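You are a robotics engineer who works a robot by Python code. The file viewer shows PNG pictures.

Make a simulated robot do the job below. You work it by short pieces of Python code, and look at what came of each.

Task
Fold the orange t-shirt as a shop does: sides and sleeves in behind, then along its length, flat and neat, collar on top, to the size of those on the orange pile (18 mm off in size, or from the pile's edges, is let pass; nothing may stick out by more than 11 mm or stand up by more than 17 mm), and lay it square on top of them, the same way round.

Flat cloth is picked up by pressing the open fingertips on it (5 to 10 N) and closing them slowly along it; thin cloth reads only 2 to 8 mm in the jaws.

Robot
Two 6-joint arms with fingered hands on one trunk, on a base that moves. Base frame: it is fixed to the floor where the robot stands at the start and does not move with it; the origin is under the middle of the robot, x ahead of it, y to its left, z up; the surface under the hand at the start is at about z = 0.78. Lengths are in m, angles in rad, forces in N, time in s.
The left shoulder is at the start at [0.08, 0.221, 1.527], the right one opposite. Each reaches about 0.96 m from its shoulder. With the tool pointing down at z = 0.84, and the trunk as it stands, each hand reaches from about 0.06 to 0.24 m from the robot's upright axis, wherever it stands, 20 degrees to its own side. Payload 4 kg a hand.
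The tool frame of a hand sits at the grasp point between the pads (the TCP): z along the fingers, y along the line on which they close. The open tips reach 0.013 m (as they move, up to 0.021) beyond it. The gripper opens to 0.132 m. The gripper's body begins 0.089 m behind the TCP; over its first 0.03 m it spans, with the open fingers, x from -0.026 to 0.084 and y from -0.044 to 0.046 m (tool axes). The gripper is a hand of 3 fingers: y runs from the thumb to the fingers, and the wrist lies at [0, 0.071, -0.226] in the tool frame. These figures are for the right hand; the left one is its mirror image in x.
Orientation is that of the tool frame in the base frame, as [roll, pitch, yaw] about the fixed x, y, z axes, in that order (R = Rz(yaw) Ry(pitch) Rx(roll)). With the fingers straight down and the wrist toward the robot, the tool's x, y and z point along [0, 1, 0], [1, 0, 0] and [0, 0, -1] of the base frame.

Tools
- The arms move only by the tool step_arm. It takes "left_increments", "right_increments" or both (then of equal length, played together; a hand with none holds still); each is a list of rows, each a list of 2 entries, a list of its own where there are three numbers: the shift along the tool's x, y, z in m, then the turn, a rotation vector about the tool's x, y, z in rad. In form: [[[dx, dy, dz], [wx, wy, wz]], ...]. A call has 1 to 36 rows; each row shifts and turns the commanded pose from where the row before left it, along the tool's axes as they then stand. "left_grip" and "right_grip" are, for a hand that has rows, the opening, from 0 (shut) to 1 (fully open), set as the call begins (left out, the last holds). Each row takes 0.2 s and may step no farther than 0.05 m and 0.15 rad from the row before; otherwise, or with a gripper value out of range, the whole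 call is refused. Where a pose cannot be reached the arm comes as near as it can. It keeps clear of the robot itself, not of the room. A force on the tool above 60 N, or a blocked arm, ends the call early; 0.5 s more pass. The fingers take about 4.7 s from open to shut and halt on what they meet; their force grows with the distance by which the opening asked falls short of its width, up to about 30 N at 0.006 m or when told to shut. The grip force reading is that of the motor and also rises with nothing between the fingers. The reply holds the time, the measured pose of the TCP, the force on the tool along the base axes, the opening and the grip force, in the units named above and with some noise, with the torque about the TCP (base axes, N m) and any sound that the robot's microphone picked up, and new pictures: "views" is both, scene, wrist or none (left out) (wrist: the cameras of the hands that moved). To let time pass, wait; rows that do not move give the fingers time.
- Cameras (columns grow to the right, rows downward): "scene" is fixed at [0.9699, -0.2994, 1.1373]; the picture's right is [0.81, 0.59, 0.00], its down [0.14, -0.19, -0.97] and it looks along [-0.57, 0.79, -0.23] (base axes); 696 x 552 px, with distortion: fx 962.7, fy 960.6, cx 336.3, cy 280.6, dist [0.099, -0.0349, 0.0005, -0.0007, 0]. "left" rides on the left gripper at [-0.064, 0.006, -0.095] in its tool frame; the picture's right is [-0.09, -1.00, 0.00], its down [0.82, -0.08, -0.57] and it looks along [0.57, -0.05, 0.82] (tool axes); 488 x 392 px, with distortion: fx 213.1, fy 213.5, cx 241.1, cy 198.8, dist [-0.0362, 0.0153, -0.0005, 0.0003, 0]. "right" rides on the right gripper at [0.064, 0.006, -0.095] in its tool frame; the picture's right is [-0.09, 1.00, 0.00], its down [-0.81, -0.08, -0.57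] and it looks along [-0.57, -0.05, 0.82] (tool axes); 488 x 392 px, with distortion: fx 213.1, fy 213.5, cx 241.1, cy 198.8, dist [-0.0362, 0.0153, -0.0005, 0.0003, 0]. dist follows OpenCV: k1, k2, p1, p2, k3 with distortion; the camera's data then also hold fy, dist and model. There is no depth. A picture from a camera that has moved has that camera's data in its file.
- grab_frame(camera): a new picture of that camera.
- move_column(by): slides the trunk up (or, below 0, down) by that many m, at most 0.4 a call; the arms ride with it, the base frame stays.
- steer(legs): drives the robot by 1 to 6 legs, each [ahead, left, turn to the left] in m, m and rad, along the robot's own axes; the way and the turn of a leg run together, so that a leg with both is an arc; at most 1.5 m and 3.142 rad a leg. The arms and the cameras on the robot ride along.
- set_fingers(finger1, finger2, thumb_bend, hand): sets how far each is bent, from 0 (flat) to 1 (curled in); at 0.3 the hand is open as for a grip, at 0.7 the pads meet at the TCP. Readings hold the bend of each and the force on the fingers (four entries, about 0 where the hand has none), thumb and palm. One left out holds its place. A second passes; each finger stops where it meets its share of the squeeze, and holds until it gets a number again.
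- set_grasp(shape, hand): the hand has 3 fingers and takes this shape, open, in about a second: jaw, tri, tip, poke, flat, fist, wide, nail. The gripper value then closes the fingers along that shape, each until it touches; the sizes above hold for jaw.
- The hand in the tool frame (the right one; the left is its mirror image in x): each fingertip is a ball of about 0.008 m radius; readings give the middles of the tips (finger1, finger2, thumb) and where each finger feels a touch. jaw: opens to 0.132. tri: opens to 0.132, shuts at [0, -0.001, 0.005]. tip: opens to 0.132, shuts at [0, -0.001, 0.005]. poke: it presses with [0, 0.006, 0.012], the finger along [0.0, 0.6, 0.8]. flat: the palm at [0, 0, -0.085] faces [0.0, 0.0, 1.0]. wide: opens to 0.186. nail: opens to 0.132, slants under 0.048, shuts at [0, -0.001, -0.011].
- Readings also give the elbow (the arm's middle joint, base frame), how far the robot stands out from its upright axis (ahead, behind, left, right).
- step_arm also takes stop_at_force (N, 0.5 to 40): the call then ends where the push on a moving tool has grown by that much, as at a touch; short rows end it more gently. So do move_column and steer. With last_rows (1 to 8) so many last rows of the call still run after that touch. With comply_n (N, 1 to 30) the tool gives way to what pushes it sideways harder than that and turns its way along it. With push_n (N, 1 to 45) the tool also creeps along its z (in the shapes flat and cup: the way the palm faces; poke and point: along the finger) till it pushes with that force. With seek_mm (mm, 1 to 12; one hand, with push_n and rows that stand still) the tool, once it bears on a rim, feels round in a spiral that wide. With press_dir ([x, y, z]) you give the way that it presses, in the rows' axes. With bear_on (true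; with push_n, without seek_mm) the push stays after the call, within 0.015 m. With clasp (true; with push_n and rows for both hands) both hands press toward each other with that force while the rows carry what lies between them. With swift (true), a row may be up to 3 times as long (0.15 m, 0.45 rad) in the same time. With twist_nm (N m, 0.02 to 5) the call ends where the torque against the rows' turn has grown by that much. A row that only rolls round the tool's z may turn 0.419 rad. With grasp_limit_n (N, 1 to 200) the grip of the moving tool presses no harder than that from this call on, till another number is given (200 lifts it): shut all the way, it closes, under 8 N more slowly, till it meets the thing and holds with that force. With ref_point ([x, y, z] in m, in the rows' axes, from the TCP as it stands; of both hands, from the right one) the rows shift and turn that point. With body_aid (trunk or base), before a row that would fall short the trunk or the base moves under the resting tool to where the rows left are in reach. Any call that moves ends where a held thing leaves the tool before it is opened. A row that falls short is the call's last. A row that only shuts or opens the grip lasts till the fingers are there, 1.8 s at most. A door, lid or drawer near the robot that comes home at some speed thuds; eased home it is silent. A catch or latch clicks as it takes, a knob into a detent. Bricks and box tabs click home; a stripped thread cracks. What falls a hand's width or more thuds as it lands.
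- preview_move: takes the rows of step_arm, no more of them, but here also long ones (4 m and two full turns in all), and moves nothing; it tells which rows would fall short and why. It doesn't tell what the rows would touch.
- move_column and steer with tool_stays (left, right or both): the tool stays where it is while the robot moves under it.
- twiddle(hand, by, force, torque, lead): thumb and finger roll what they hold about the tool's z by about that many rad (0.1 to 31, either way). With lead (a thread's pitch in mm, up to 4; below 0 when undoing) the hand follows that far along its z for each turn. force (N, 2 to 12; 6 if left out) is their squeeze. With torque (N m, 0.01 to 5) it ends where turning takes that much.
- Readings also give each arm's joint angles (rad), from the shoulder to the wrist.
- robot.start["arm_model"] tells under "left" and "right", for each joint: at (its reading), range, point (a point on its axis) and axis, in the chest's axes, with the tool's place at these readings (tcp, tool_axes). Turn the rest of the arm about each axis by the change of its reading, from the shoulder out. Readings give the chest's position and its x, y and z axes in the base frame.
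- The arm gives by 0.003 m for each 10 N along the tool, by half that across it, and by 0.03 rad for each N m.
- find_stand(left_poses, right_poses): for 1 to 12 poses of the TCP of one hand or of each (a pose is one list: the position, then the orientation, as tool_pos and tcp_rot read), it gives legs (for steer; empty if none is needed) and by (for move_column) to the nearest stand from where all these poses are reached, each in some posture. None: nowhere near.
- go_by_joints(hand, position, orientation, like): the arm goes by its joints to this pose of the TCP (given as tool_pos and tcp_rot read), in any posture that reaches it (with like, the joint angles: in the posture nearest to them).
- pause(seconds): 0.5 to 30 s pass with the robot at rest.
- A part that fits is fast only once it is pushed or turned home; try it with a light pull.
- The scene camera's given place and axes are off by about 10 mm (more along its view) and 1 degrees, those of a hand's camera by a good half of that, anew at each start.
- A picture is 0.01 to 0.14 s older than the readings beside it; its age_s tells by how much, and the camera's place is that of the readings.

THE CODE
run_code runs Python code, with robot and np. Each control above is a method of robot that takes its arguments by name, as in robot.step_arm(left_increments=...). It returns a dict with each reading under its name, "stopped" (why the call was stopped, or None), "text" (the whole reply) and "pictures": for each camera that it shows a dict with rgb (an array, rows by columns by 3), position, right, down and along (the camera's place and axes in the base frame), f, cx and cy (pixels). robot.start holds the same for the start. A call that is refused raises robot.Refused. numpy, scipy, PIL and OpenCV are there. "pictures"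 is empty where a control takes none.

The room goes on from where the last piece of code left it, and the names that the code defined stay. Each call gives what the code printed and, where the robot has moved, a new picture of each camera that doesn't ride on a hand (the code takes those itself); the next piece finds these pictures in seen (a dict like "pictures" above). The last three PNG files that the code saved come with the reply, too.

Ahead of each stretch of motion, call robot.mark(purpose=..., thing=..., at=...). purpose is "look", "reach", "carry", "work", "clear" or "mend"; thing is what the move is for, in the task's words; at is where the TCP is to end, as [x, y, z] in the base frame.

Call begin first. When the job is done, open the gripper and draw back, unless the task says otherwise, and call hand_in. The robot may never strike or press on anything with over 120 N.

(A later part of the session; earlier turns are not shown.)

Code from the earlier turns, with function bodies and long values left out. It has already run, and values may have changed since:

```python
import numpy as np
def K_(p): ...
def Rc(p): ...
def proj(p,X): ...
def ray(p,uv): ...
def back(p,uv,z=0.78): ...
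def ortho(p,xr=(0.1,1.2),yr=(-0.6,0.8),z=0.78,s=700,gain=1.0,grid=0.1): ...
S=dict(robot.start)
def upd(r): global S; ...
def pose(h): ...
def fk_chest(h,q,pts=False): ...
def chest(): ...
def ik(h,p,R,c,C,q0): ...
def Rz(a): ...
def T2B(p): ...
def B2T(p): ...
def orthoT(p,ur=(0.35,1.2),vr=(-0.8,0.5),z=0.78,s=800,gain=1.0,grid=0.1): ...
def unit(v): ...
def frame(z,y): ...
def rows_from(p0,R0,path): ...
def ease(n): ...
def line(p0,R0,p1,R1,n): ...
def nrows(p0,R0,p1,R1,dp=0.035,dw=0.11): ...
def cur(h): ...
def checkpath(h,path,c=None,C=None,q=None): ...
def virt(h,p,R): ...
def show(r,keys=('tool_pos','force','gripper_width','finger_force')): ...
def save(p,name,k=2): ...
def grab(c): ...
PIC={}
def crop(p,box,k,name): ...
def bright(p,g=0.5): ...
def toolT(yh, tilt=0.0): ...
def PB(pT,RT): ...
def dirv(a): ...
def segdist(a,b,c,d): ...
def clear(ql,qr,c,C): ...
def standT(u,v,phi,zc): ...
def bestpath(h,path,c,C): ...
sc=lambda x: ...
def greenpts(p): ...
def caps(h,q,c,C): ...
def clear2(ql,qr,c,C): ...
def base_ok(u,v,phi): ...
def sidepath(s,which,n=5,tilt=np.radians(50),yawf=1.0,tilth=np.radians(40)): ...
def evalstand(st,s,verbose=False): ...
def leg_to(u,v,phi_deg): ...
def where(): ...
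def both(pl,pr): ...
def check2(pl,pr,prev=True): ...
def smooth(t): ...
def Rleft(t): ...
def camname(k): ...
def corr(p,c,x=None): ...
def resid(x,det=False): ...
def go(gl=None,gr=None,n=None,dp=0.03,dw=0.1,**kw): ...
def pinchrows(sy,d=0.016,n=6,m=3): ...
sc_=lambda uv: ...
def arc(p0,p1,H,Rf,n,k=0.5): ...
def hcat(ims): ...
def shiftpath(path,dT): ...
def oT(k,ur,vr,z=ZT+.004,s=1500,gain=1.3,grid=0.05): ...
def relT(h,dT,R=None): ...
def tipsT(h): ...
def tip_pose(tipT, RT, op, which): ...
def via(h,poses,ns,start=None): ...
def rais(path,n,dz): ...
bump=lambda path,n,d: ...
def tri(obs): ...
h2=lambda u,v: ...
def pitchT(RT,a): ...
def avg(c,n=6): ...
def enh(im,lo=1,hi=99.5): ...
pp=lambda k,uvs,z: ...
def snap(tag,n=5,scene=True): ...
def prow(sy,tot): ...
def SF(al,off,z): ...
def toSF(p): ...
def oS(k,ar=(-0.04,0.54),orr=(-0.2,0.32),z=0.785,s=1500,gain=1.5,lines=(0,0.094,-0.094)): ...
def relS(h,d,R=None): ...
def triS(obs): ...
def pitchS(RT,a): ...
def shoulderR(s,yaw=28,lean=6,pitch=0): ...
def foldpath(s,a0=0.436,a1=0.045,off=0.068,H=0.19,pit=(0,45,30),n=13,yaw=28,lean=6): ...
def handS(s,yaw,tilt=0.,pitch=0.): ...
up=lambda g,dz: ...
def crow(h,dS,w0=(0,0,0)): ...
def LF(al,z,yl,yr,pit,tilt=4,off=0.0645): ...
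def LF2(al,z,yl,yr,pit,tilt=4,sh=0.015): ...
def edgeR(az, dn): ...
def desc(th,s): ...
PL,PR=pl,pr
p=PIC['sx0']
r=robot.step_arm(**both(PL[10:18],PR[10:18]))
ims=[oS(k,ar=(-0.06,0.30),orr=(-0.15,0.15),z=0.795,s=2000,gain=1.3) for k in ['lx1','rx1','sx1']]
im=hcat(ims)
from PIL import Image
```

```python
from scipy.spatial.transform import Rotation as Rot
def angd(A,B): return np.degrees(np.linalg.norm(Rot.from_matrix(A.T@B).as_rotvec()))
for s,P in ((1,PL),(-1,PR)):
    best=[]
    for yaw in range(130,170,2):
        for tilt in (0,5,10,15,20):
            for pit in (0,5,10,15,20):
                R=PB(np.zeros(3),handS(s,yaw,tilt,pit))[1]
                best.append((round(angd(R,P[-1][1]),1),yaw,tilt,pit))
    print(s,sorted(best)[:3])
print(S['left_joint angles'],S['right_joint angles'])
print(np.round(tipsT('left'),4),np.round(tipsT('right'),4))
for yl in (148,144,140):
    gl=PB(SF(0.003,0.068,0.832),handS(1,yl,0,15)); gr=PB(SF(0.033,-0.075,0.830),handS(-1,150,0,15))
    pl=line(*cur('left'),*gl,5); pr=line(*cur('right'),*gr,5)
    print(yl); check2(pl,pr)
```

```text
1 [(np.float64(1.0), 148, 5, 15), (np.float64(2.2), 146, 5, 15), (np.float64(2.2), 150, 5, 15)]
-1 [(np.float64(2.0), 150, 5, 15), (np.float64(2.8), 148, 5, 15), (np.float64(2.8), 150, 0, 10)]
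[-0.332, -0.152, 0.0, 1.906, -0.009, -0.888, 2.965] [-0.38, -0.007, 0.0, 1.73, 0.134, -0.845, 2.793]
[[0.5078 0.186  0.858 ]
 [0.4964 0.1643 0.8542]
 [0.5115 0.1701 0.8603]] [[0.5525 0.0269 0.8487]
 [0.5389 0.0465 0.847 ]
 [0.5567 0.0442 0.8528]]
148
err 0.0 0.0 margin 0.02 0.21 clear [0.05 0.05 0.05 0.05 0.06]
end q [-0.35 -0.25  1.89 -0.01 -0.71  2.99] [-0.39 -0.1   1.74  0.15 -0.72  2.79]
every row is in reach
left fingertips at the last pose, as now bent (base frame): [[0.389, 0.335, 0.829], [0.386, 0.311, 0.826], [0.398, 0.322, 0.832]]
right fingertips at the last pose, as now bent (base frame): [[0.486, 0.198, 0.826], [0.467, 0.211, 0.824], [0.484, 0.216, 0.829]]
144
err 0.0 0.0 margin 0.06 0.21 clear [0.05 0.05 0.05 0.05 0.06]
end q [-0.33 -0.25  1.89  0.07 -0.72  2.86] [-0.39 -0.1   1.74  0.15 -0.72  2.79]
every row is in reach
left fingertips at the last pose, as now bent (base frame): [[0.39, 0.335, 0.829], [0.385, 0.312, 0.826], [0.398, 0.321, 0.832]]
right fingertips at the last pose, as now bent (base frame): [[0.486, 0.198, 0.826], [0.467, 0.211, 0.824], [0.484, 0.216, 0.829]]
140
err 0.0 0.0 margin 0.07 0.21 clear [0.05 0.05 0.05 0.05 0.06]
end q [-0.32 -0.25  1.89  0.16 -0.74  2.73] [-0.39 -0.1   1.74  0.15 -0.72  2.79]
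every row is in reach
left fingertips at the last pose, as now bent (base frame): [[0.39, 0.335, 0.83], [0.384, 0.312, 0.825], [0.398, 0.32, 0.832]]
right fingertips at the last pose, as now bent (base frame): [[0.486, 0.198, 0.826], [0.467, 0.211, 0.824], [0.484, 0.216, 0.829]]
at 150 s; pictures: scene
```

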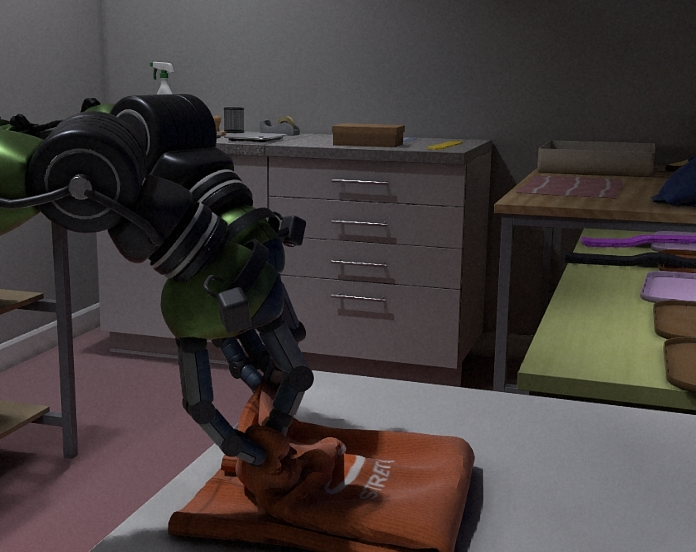

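```python
gl=PB(SF(0.008,0.068,0.838),handS(1,144,5,15)); gr=PB(SF(0.036,-0.075,0.835),handS(-1,150,5,15))
robot.mark(purpose="work", thing="orange t-shirt: fold along its length", at=[float(x) for x in gl[0]])
pl=line(*cur('left'),*gl,5); pr=line(*cur('right'),*gr,5)
r=robot.step_arm(**both(pl,pr)); upd(r); show(r)
snap('x2')
save(PIC['sx2'],'c.png',2)
```

```text
t 151.0 stopped None
  left T [0.4791, 0.1727, 0.8378] {'force': [1.2, -1.3, -0.2], 'gripper_width': 0.0005, 'finger_force': 29.6}
  right T [0.5216, 0.0335, 0.8354] {'force': [0.0, 0.8, 0.0], 'gripper_width': 0.0006, 'finger_force': 29.7}
at 154 s; pictures: scene, a.png, b.png, c.png
```

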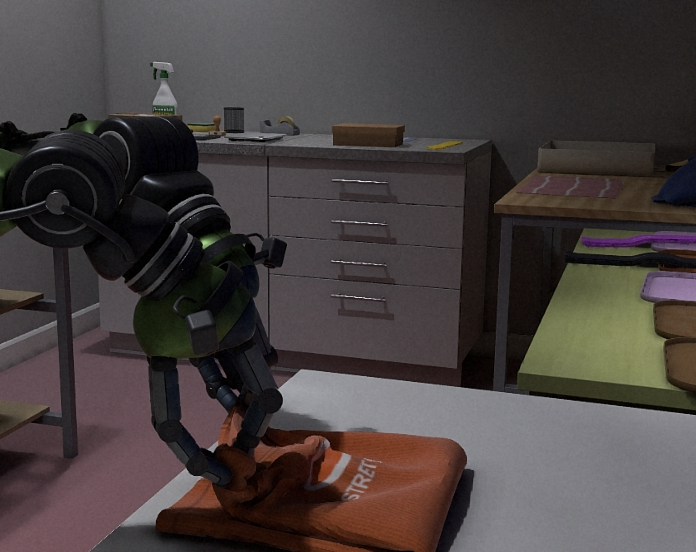

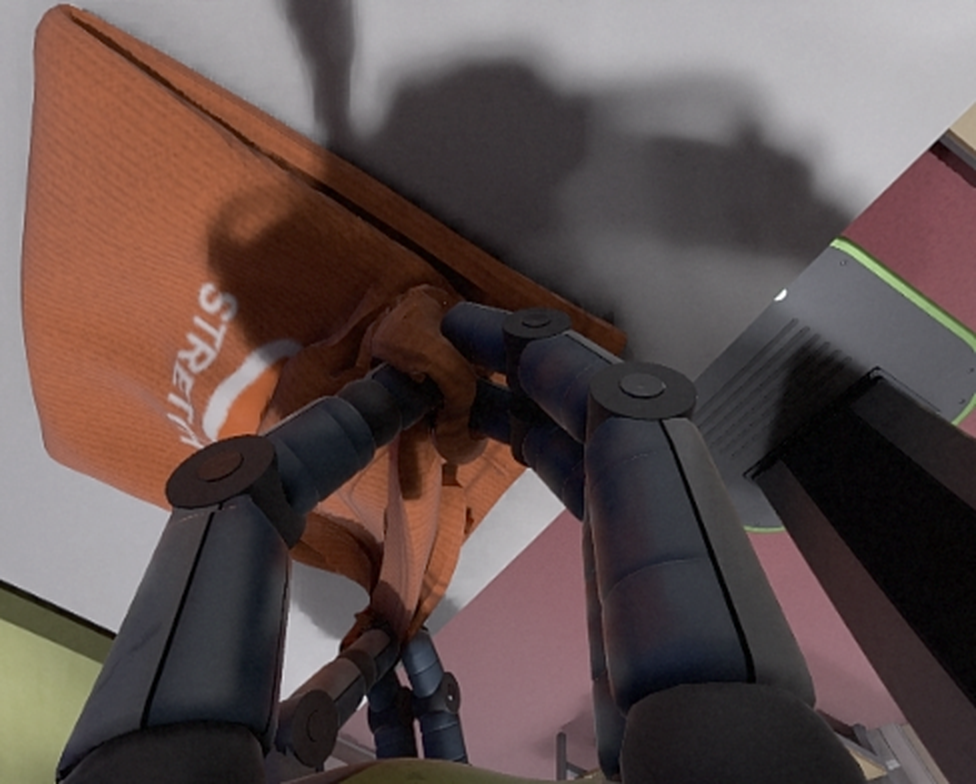

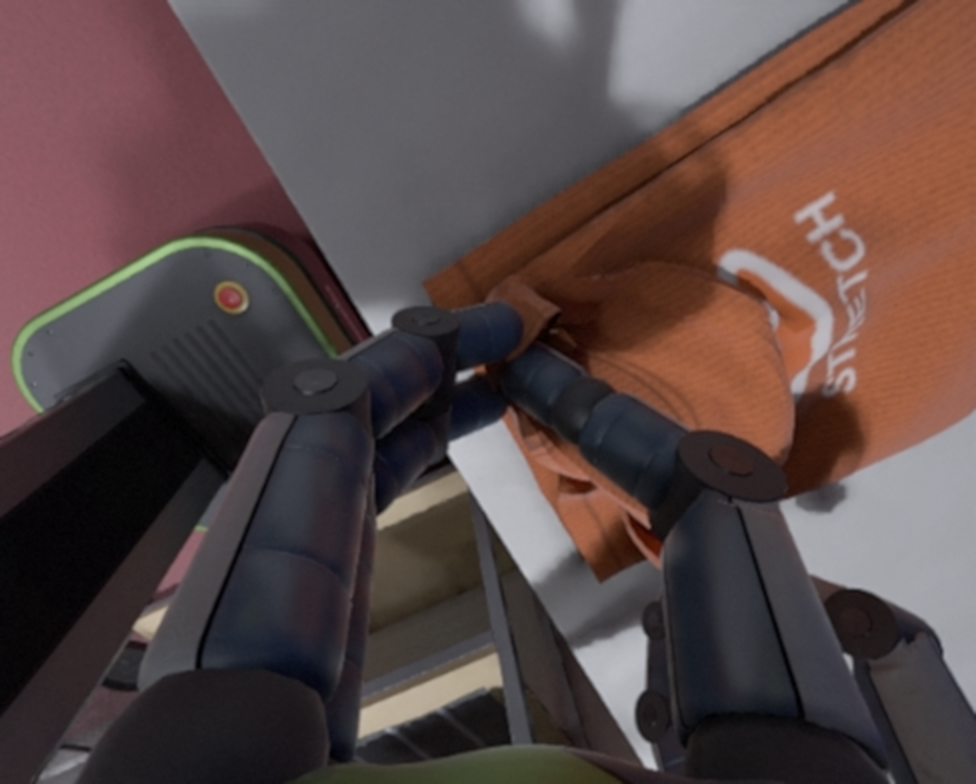

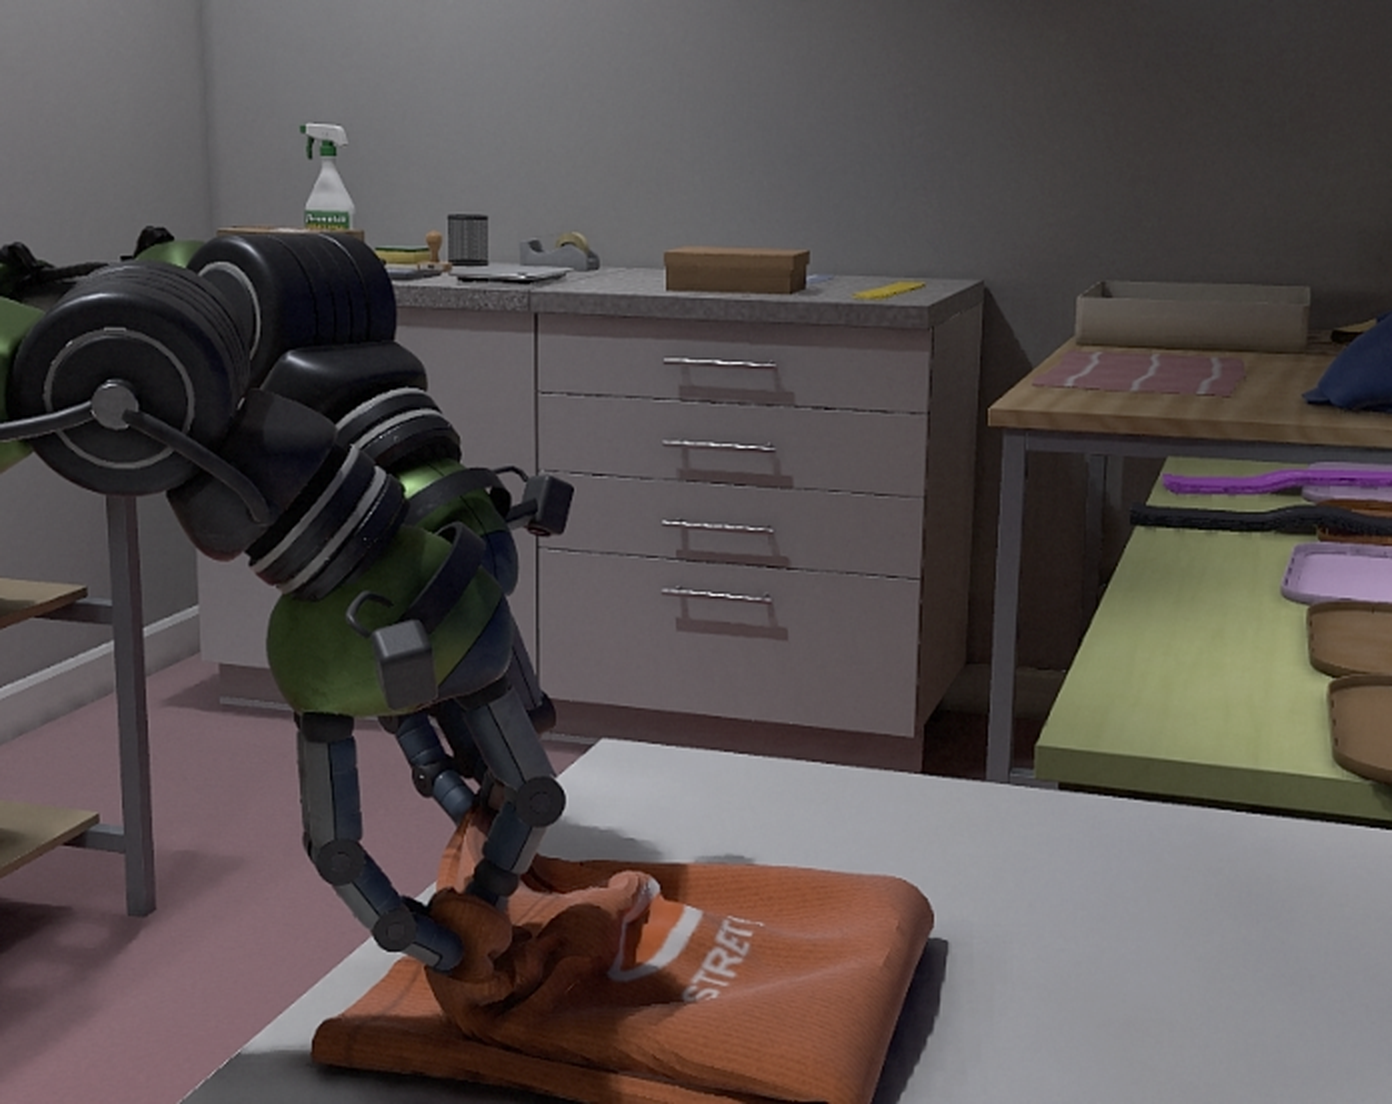

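```python
ims=[oS(k,ar=(-0.06,0.26),orr=(-0.14,0.14),z=0.80,s=2100,gain=1.3) for k in ['lx2','rx2']]
hcat(ims).save('a.png')
crop(bright(PIC['sx2'],1.6),(140,380,480,552),5,'b.png')
crop(bright(PIC['lx2'],1.4),(200,60,460,310),5,'c.png')
```

```text
at 154 s; pictures: a.png, b.png, c.png
```

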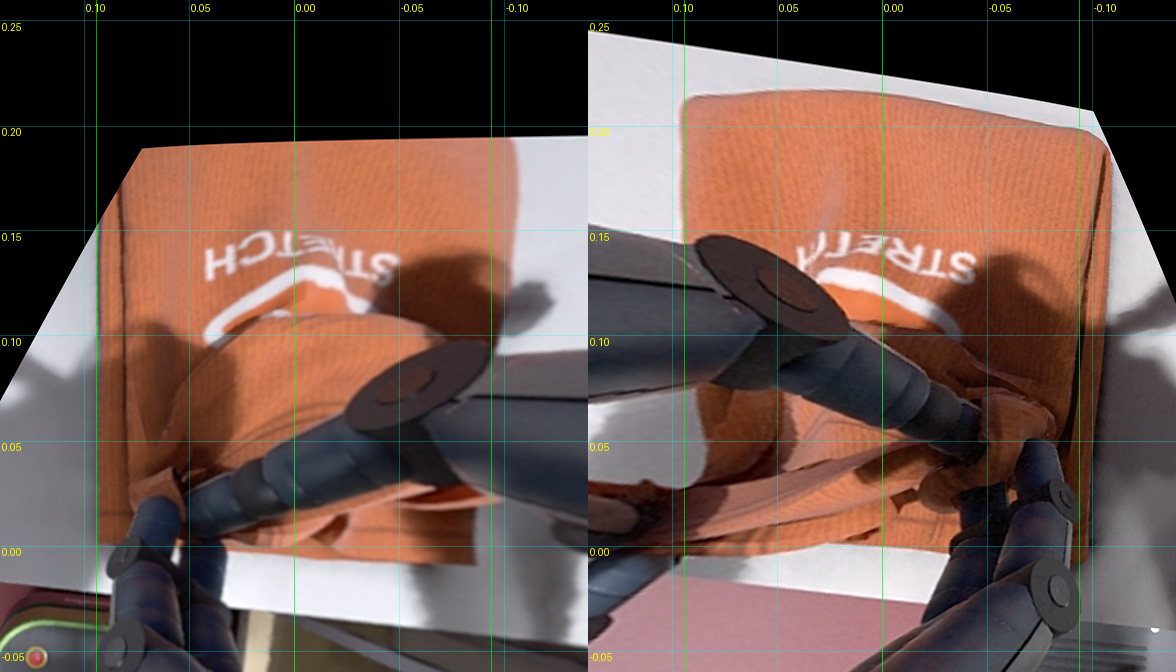

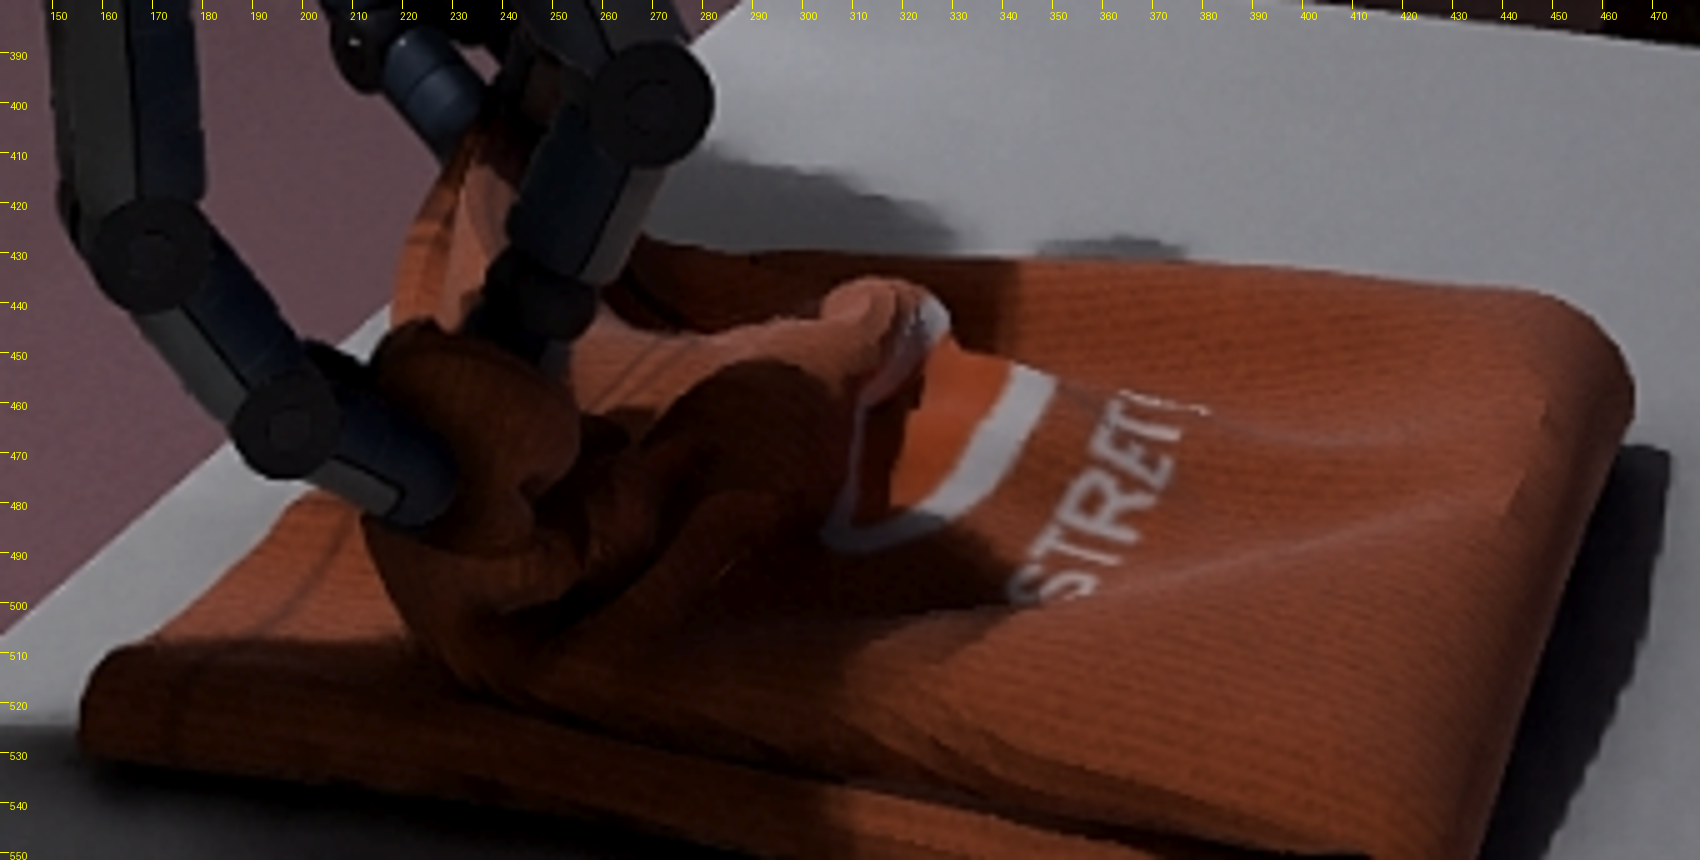

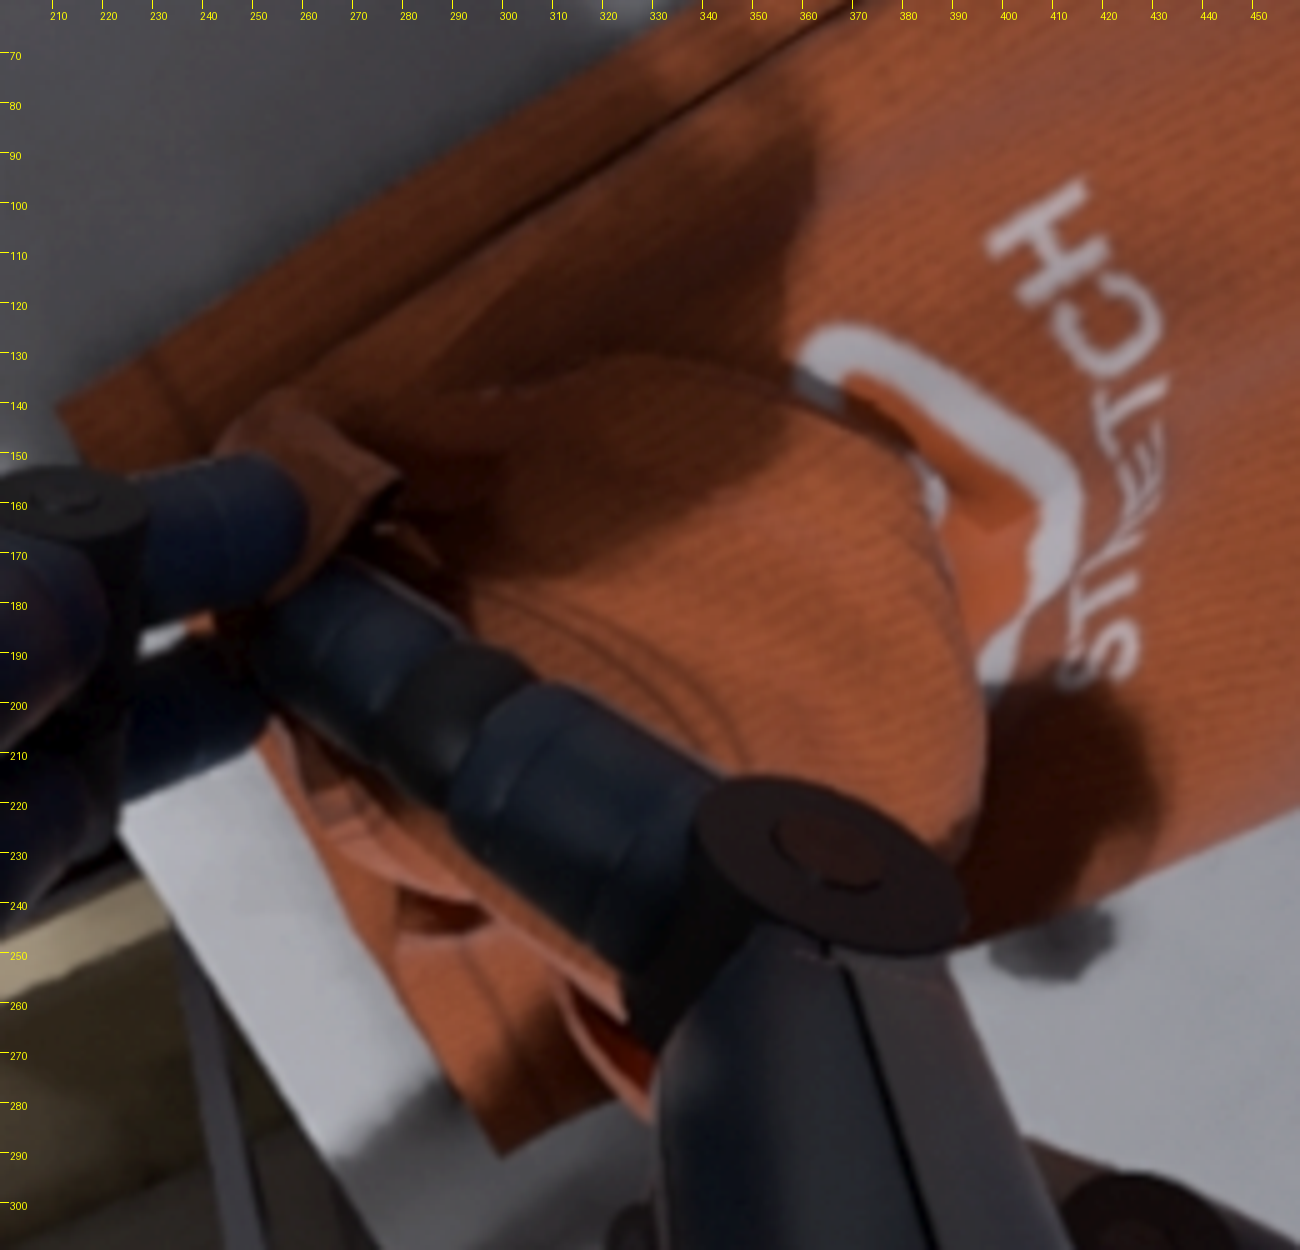

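```python
ims=[oS(k,ar=(-0.04,0.28),orr=(-0.14,0.14),z=0.80,s=2100,gain=1.3) for k in ['lx0','rx0','sx0']]
hcat(ims).save('a.png')
print(list(PIC.keys())[-30:])
```

```text
['l37', 's37', 'r38', 'l38', 's38', 'r39', 'l39', 's39', 'r40', 'r41', 'l41', 's41', 'r42', 'l42', 's42', 'r43', 'l43', 's43', 'r44', 'l44', 's44', 'rx0', 'lx0', 'sx0', 'rx1', 'lx1', 'sx1', 'rx2', 'lx2', 'sx2']
at 154 s; pictures: a.png
```

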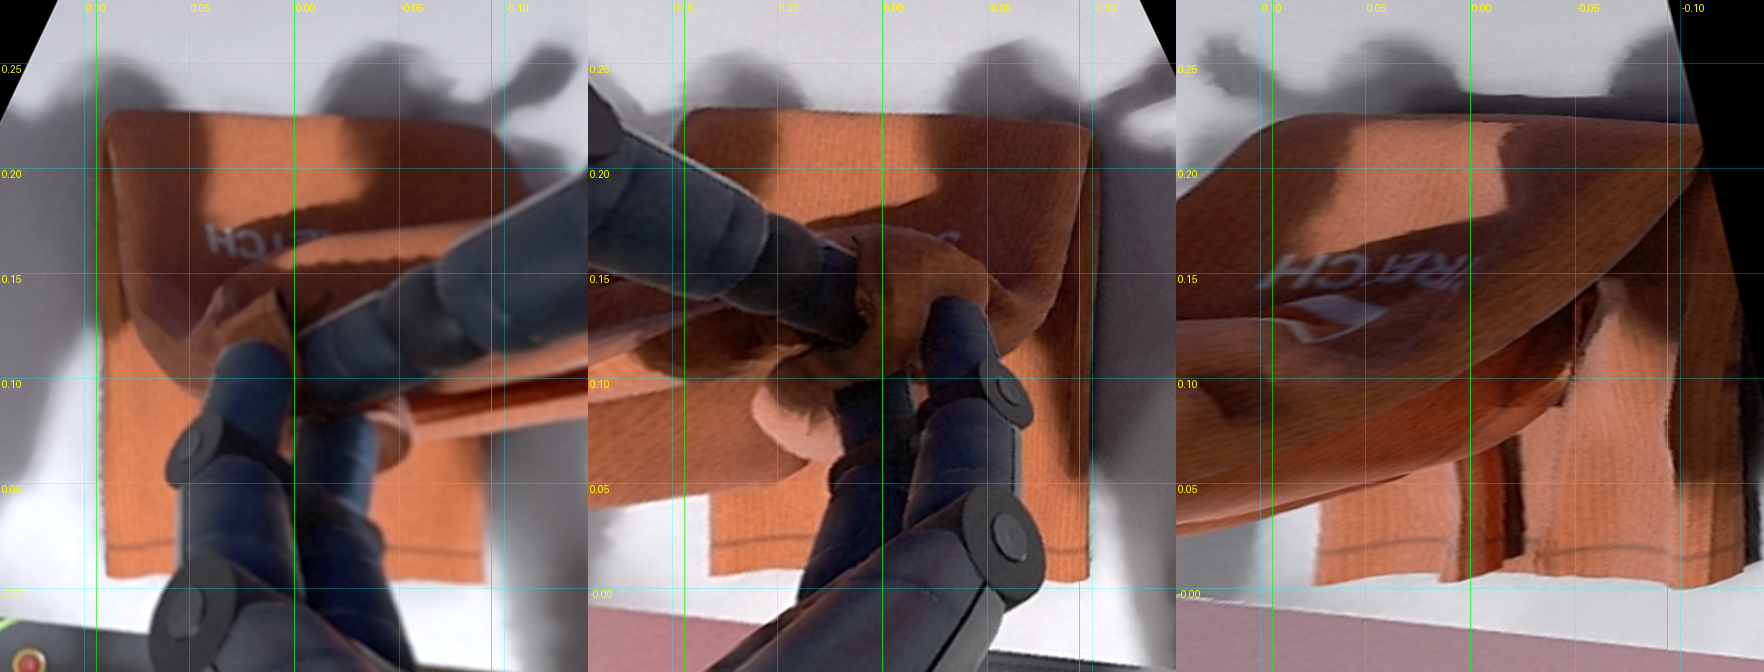

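```python
RLk=handS(1,144,5,15); RRk=handS(-1,150,5,15)
wl=[PB(SF(a,0.067,z),RLk) for a,z in ((0.045,0.885),(0.095,0.93),(0.152,0.958))]
wr=[PB(SF(a,-0.075,z),RRk) for a,z in ((0.072,0.872),(0.115,0.903),(0.165,0.922))]
pl=via('left',wl,[4,4,4]); pr=via('right',wr,[4,4,4])
check2(pl,pr,prev=False)
robot.mark(purpose="mend", thing="orange t-shirt: roll the length fold to its place", at=[float(x) for x in wl[-1][0]])
r=robot.step_arm(**both(pl,pr)); upd(r); show(r)
snap('x3')
ims=[oS(k,ar=(-0.04,0.28),orr=(-0.14,0.14),z=0.80,s=2100,gain=1.3) for k in ['lx3','rx3','sx3']]
hcat(ims).save('a.png')
save(PIC['sx3'],'b.png',2)
```

```text
err 0.0 0.0 margin 0.12 0.17 clear [0.04 0.04 0.04 0.04 0.04 0.04 0.04 0.04 0.05 0.05 0.05 0.05]
end q [-0.2   0.22  1.77  0.14 -1.17  2.77] [-0.32  0.31  1.53  0.15 -1.01  2.77]
t 157.3 stopped None
  left T [0.6227, 0.1876, 0.9574] {'force': [1.0, -1.7, -0.7], 'gripper_width': 0.0005, 'finger_force': 29.7}
  right T [0.6507, 0.0467, 0.9223] {'force': [-0.7, 1.2, -0.5], 'gripper_width': 0.0006, 'finger_force': 30.1}
at 160 s; pictures: scene, a.png, b.png
```

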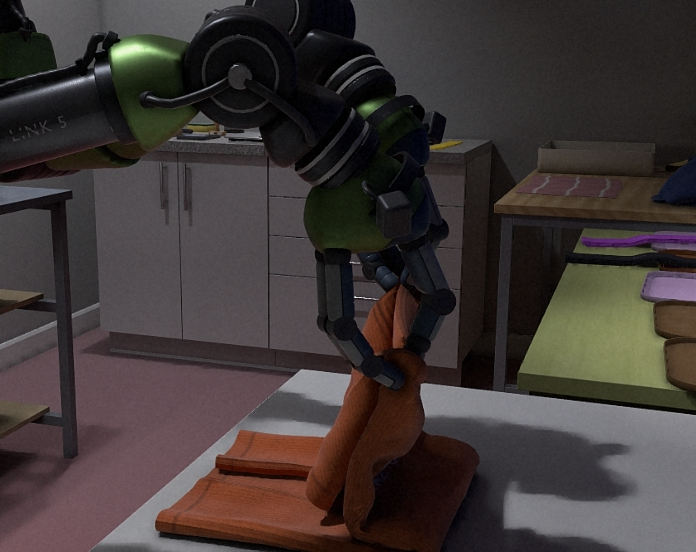

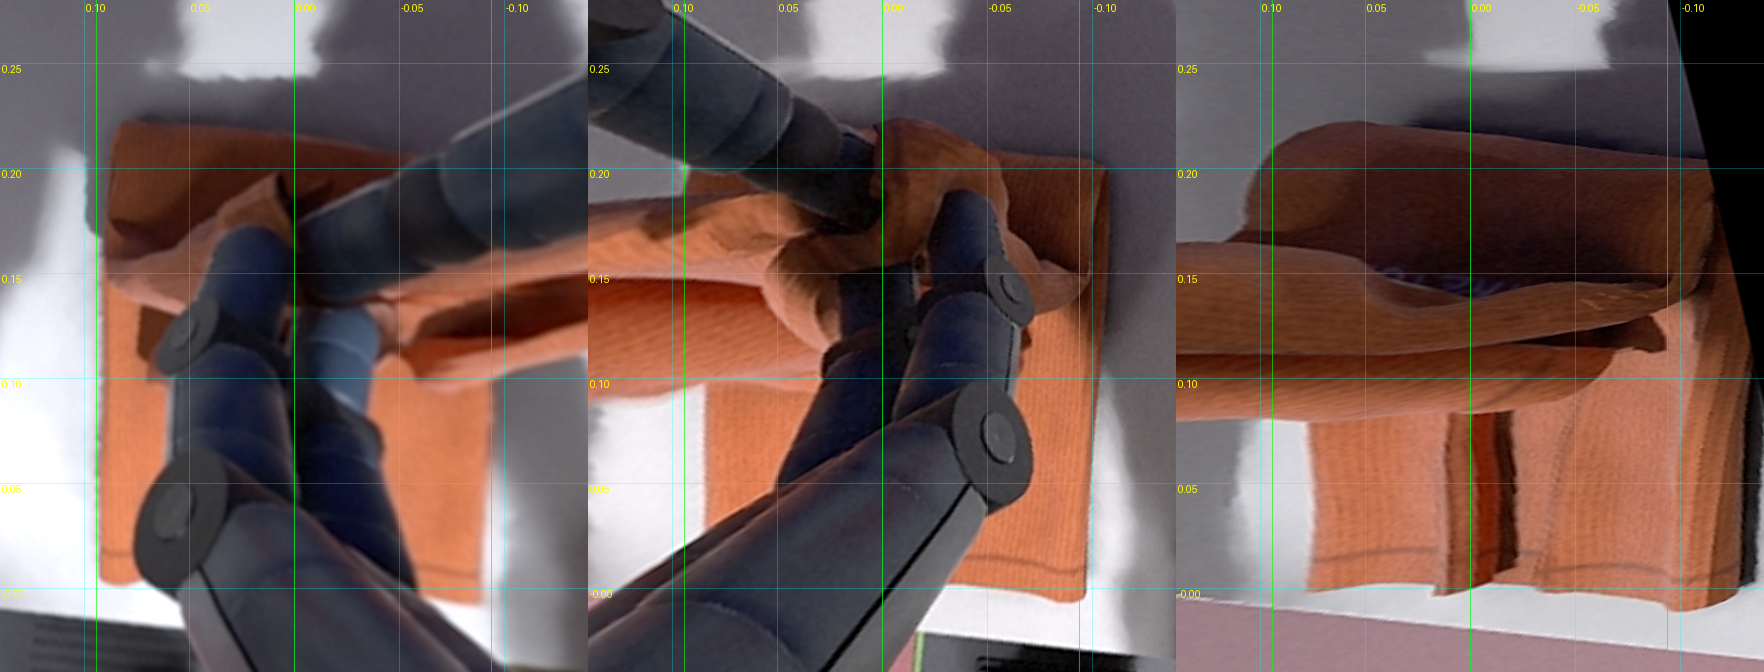

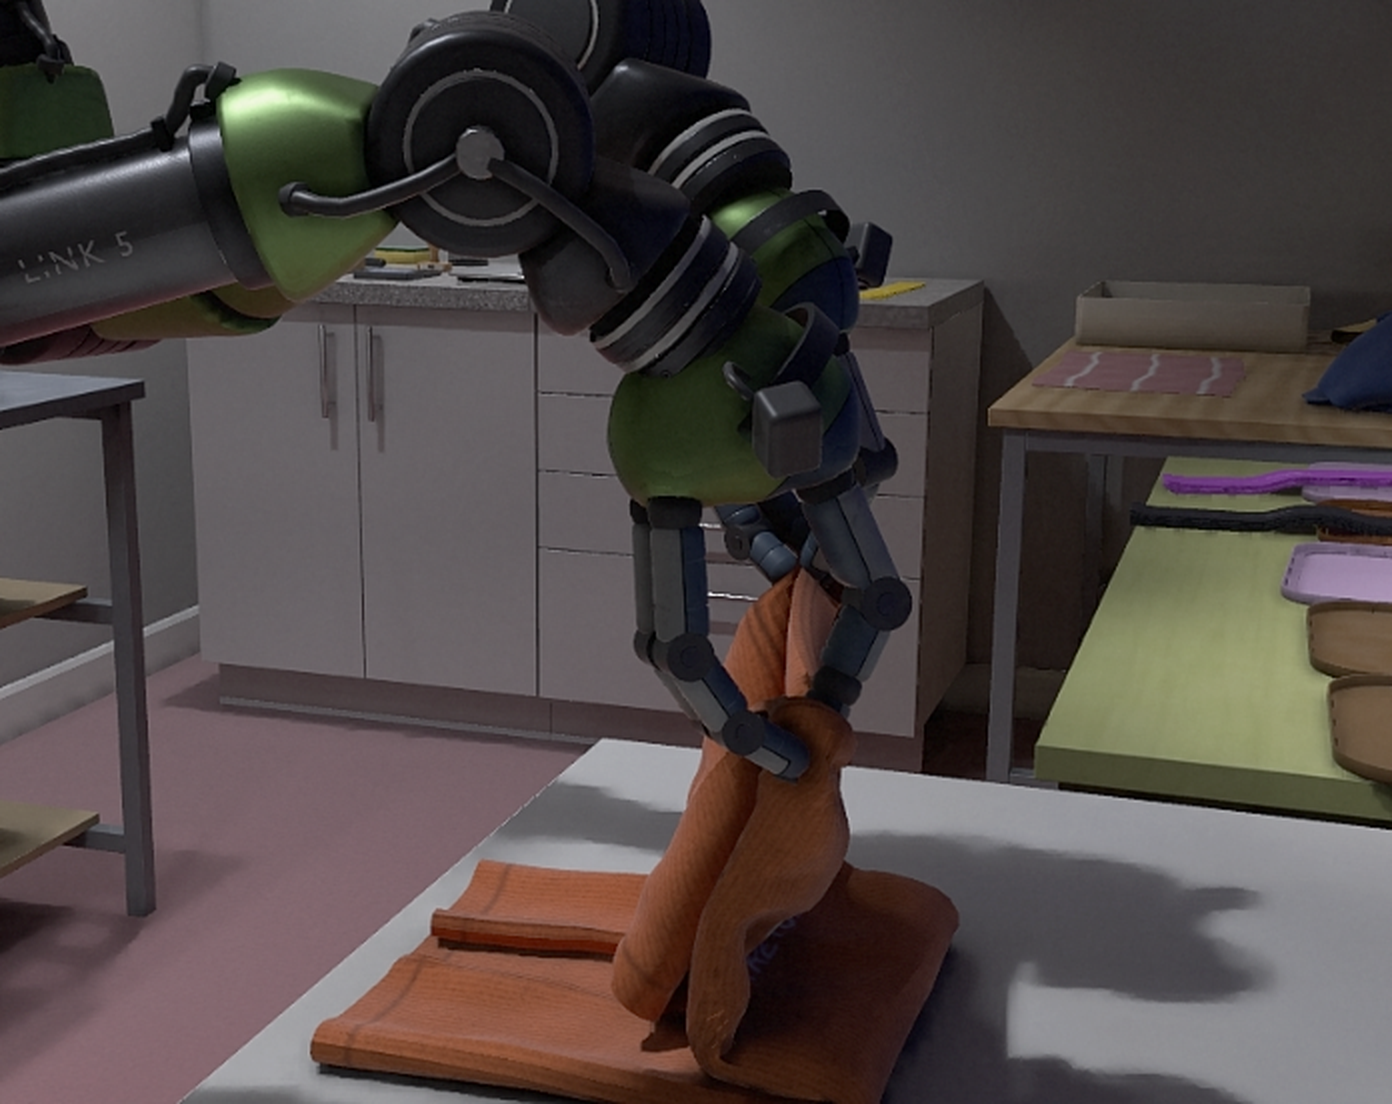

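```python
wl=[PB(SF(a,0.067,z),RLk) for a,z in ((0.19,0.998),(0.222,1.014),(0.252,0.998))]
wr=[PB(SF(a,-0.075,z),RRk) for a,z in ((0.188,0.968),(0.21,0.99),(0.246,0.967))]
pl=via('left',wl,[3,3,3]); pr=via('right',wr,[3,3,3])
check2(pl,pr,prev=False)
robot.mark(purpose="mend", thing="orange t-shirt: roll the length fold to its place", at=[float(x) for x in wl[-1][0]])
r=robot.step_arm(**both(pl,pr)); upd(r); show(r)
snap('x4')
ims=[oS(k,ar=(-0.04,0.32),orr=(-0.14,0.14),z=0.79,s=2000,gain=1.3) for k in ['lx4','rx4','sx4']]
hcat(ims).save('a.png')
save(PIC['sx4'],'b.png',2)
```

```text
err 0.0 0.0 margin 0.24 0.22 clear [0.05 0.04 0.04 0.04 0.04 0.04 0.04 0.04 0.04]
end q [-0.15  0.49  1.48  0.18 -1.16  2.71] [-0.29  0.55  1.29  0.18 -1.01  2.74]
t 163.0 stopped None
  left T [0.7212, 0.1978, 0.9991] {'force': [0.5, -2.1, -0.5], 'gripper_width': 0.0005, 'finger_force': 29.9}
  right T [0.7305, 0.0561, 0.9669] {'force': [-0.4, 0.8, -0.3], 'gripper_width': 0.0006, 'finger_force': 29.9}
at 163 s; pictures: scene, a.png, b.png
```

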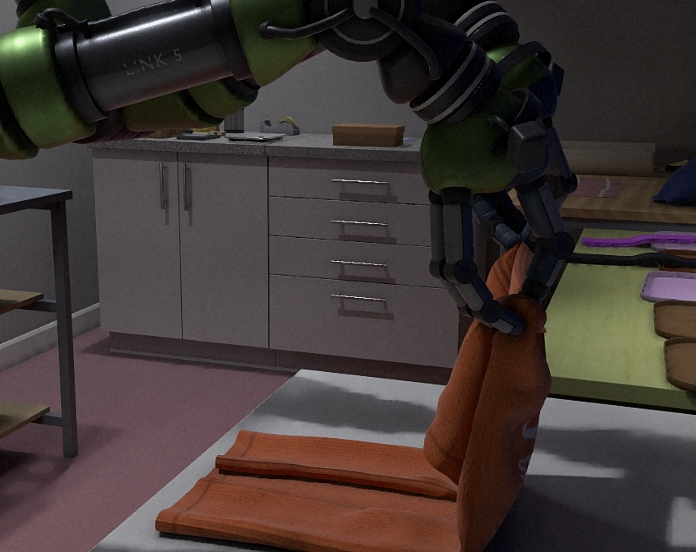

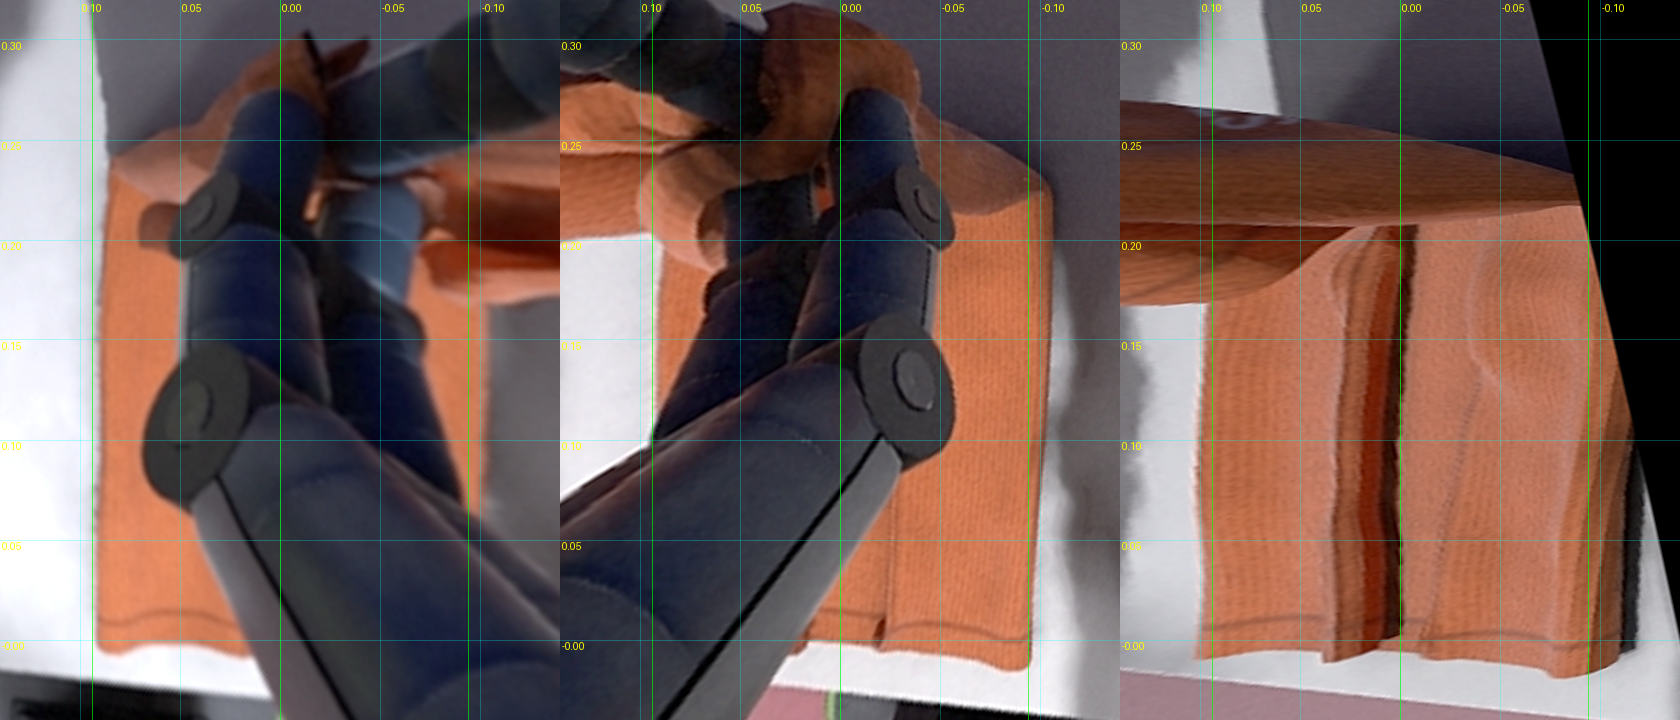

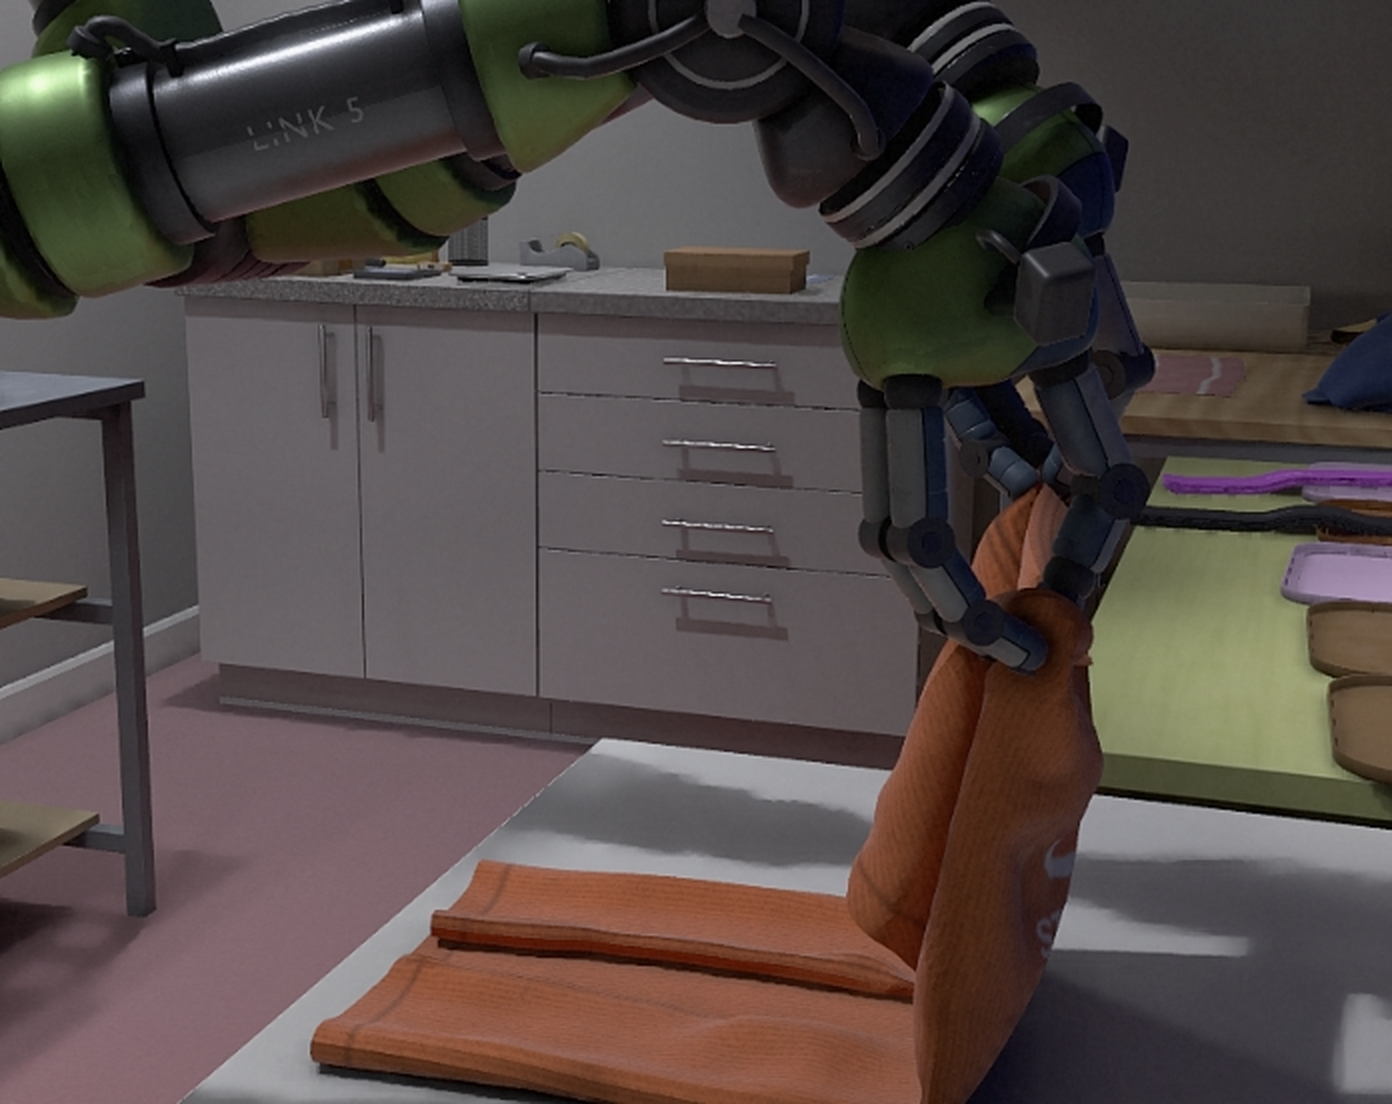

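```python
def arcpts(F,els,rads,n,off,R):
    out=[]
    for e in np.linspace(els[0],els[-1],n):
        rr=np.interp(-e,[-x for x in els],rads)
        out.append(PB(SF(F-rr*np.cos(np.radians(e)),off,0.80+rr*np.sin(np.radians(e))),R))
    return out
QL=arcpts(0.238,[86,70,47,18,11],[0.198,0.194,0.184,0.171,0.168],18,0.067,RLk)
QR=arcpts(0.229,[86,70,47,22,14],[0.166,0.158,0.143,0.127,0.122],18,-0.075,RRk)
for a,b in zip(QL,QR):
    pa=B2T(a[0]);pb=B2T(b[0]); print(np.round(toSF(pa),3), round(pa[2],3), np.round(toSF(pb),3), round(pb[2],3))
pl=line(*cur('left'),*QL[0],2)+QL[1:15]; pr=line(*cur('right'),*QR[0],2)+QR[1:15]
check2(pl,pr,prev=False)
robot.mark(purpose="work", thing="orange t-shirt: fold along its length", at=[float(x) for x in pl[-1][0]])
r=robot.step_arm(**both(pl,pr)); upd(r); show(r)
snap('x5')
ims=[oS(k,ar=(-0.04,0.28),orr=(-0.14,0.14),z=0.80,s=2100,gain=1.3) for k in ['lx5','rx5','sx5']]
hcat(ims).save('a.png')
save(PIC['sx5'],'b.png',2)
```

```text
[0.224 0.067] 0.998 [ 0.217 -0.075] 0.966
[0.209 0.067] 0.995 [ 0.206 -0.075] 0.962
[0.194 0.067] 0.991 [ 0.194 -0.075] 0.958
[0.18  0.067] 0.986 [ 0.183 -0.075] 0.953
[0.167 0.067] 0.98 [ 0.173 -0.075] 0.947
[0.154 0.067] 0.972 [ 0.163 -0.075] 0.94
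[0.142 0.067] 0.963 [ 0.154 -0.075] 0.932
[0.131 0.067] 0.954 [ 0.146 -0.075] 0.924
[0.12  0.067] 0.944 [ 0.139 -0.075] 0.916
[0.111 0.067] 0.933 [ 0.133 -0.075] 0.906
[0.103 0.067] 0.921 [ 0.127 -0.075] 0.897
[0.095 0.067] 0.909 [ 0.122 -0.075] 0.888
[0.089 0.067] 0.897 [ 0.118 -0.075] 0.878
[0.084 0.067] 0.884 [ 0.115 -0.075] 0.868
[0.08  0.067] 0.871 [ 0.113 -0.075] 0.858
[0.076 0.067] 0.858 [ 0.111 -0.075] 0.849
[0.074 0.067] 0.845 [ 0.111 -0.075] 0.839
[0.073 0.067] 0.832 [ 0.111 -0.075] 0.83
err 0.0 0.0 margin 0.2 0.21 clear [0.04 0.04 0.04 0.04 0.04 0.04 0.04 0.04 0.04 0.04 0.05 0.05 0.05 0.05 0.05 0.05]
end q [-0.26 -0.01  1.8   0.1  -0.96  2.81] [-0.35  0.15  1.57  0.14 -0.88  2.78]
t 166.9 stopped None
  left T [0.5507, 0.1794, 0.8704] {'force': [1.6, -1.5, 0.0], 'gripper_width': 0.0005, 'finger_force': 29.8}
  right T [0.5977, 0.0416, 0.858] {'force': [-0.7, 1.0, 0.2], 'gripper_width': 0.0006, 'finger_force': 29.9}
at 167 s; pictures: scene, a.png, b.png
```

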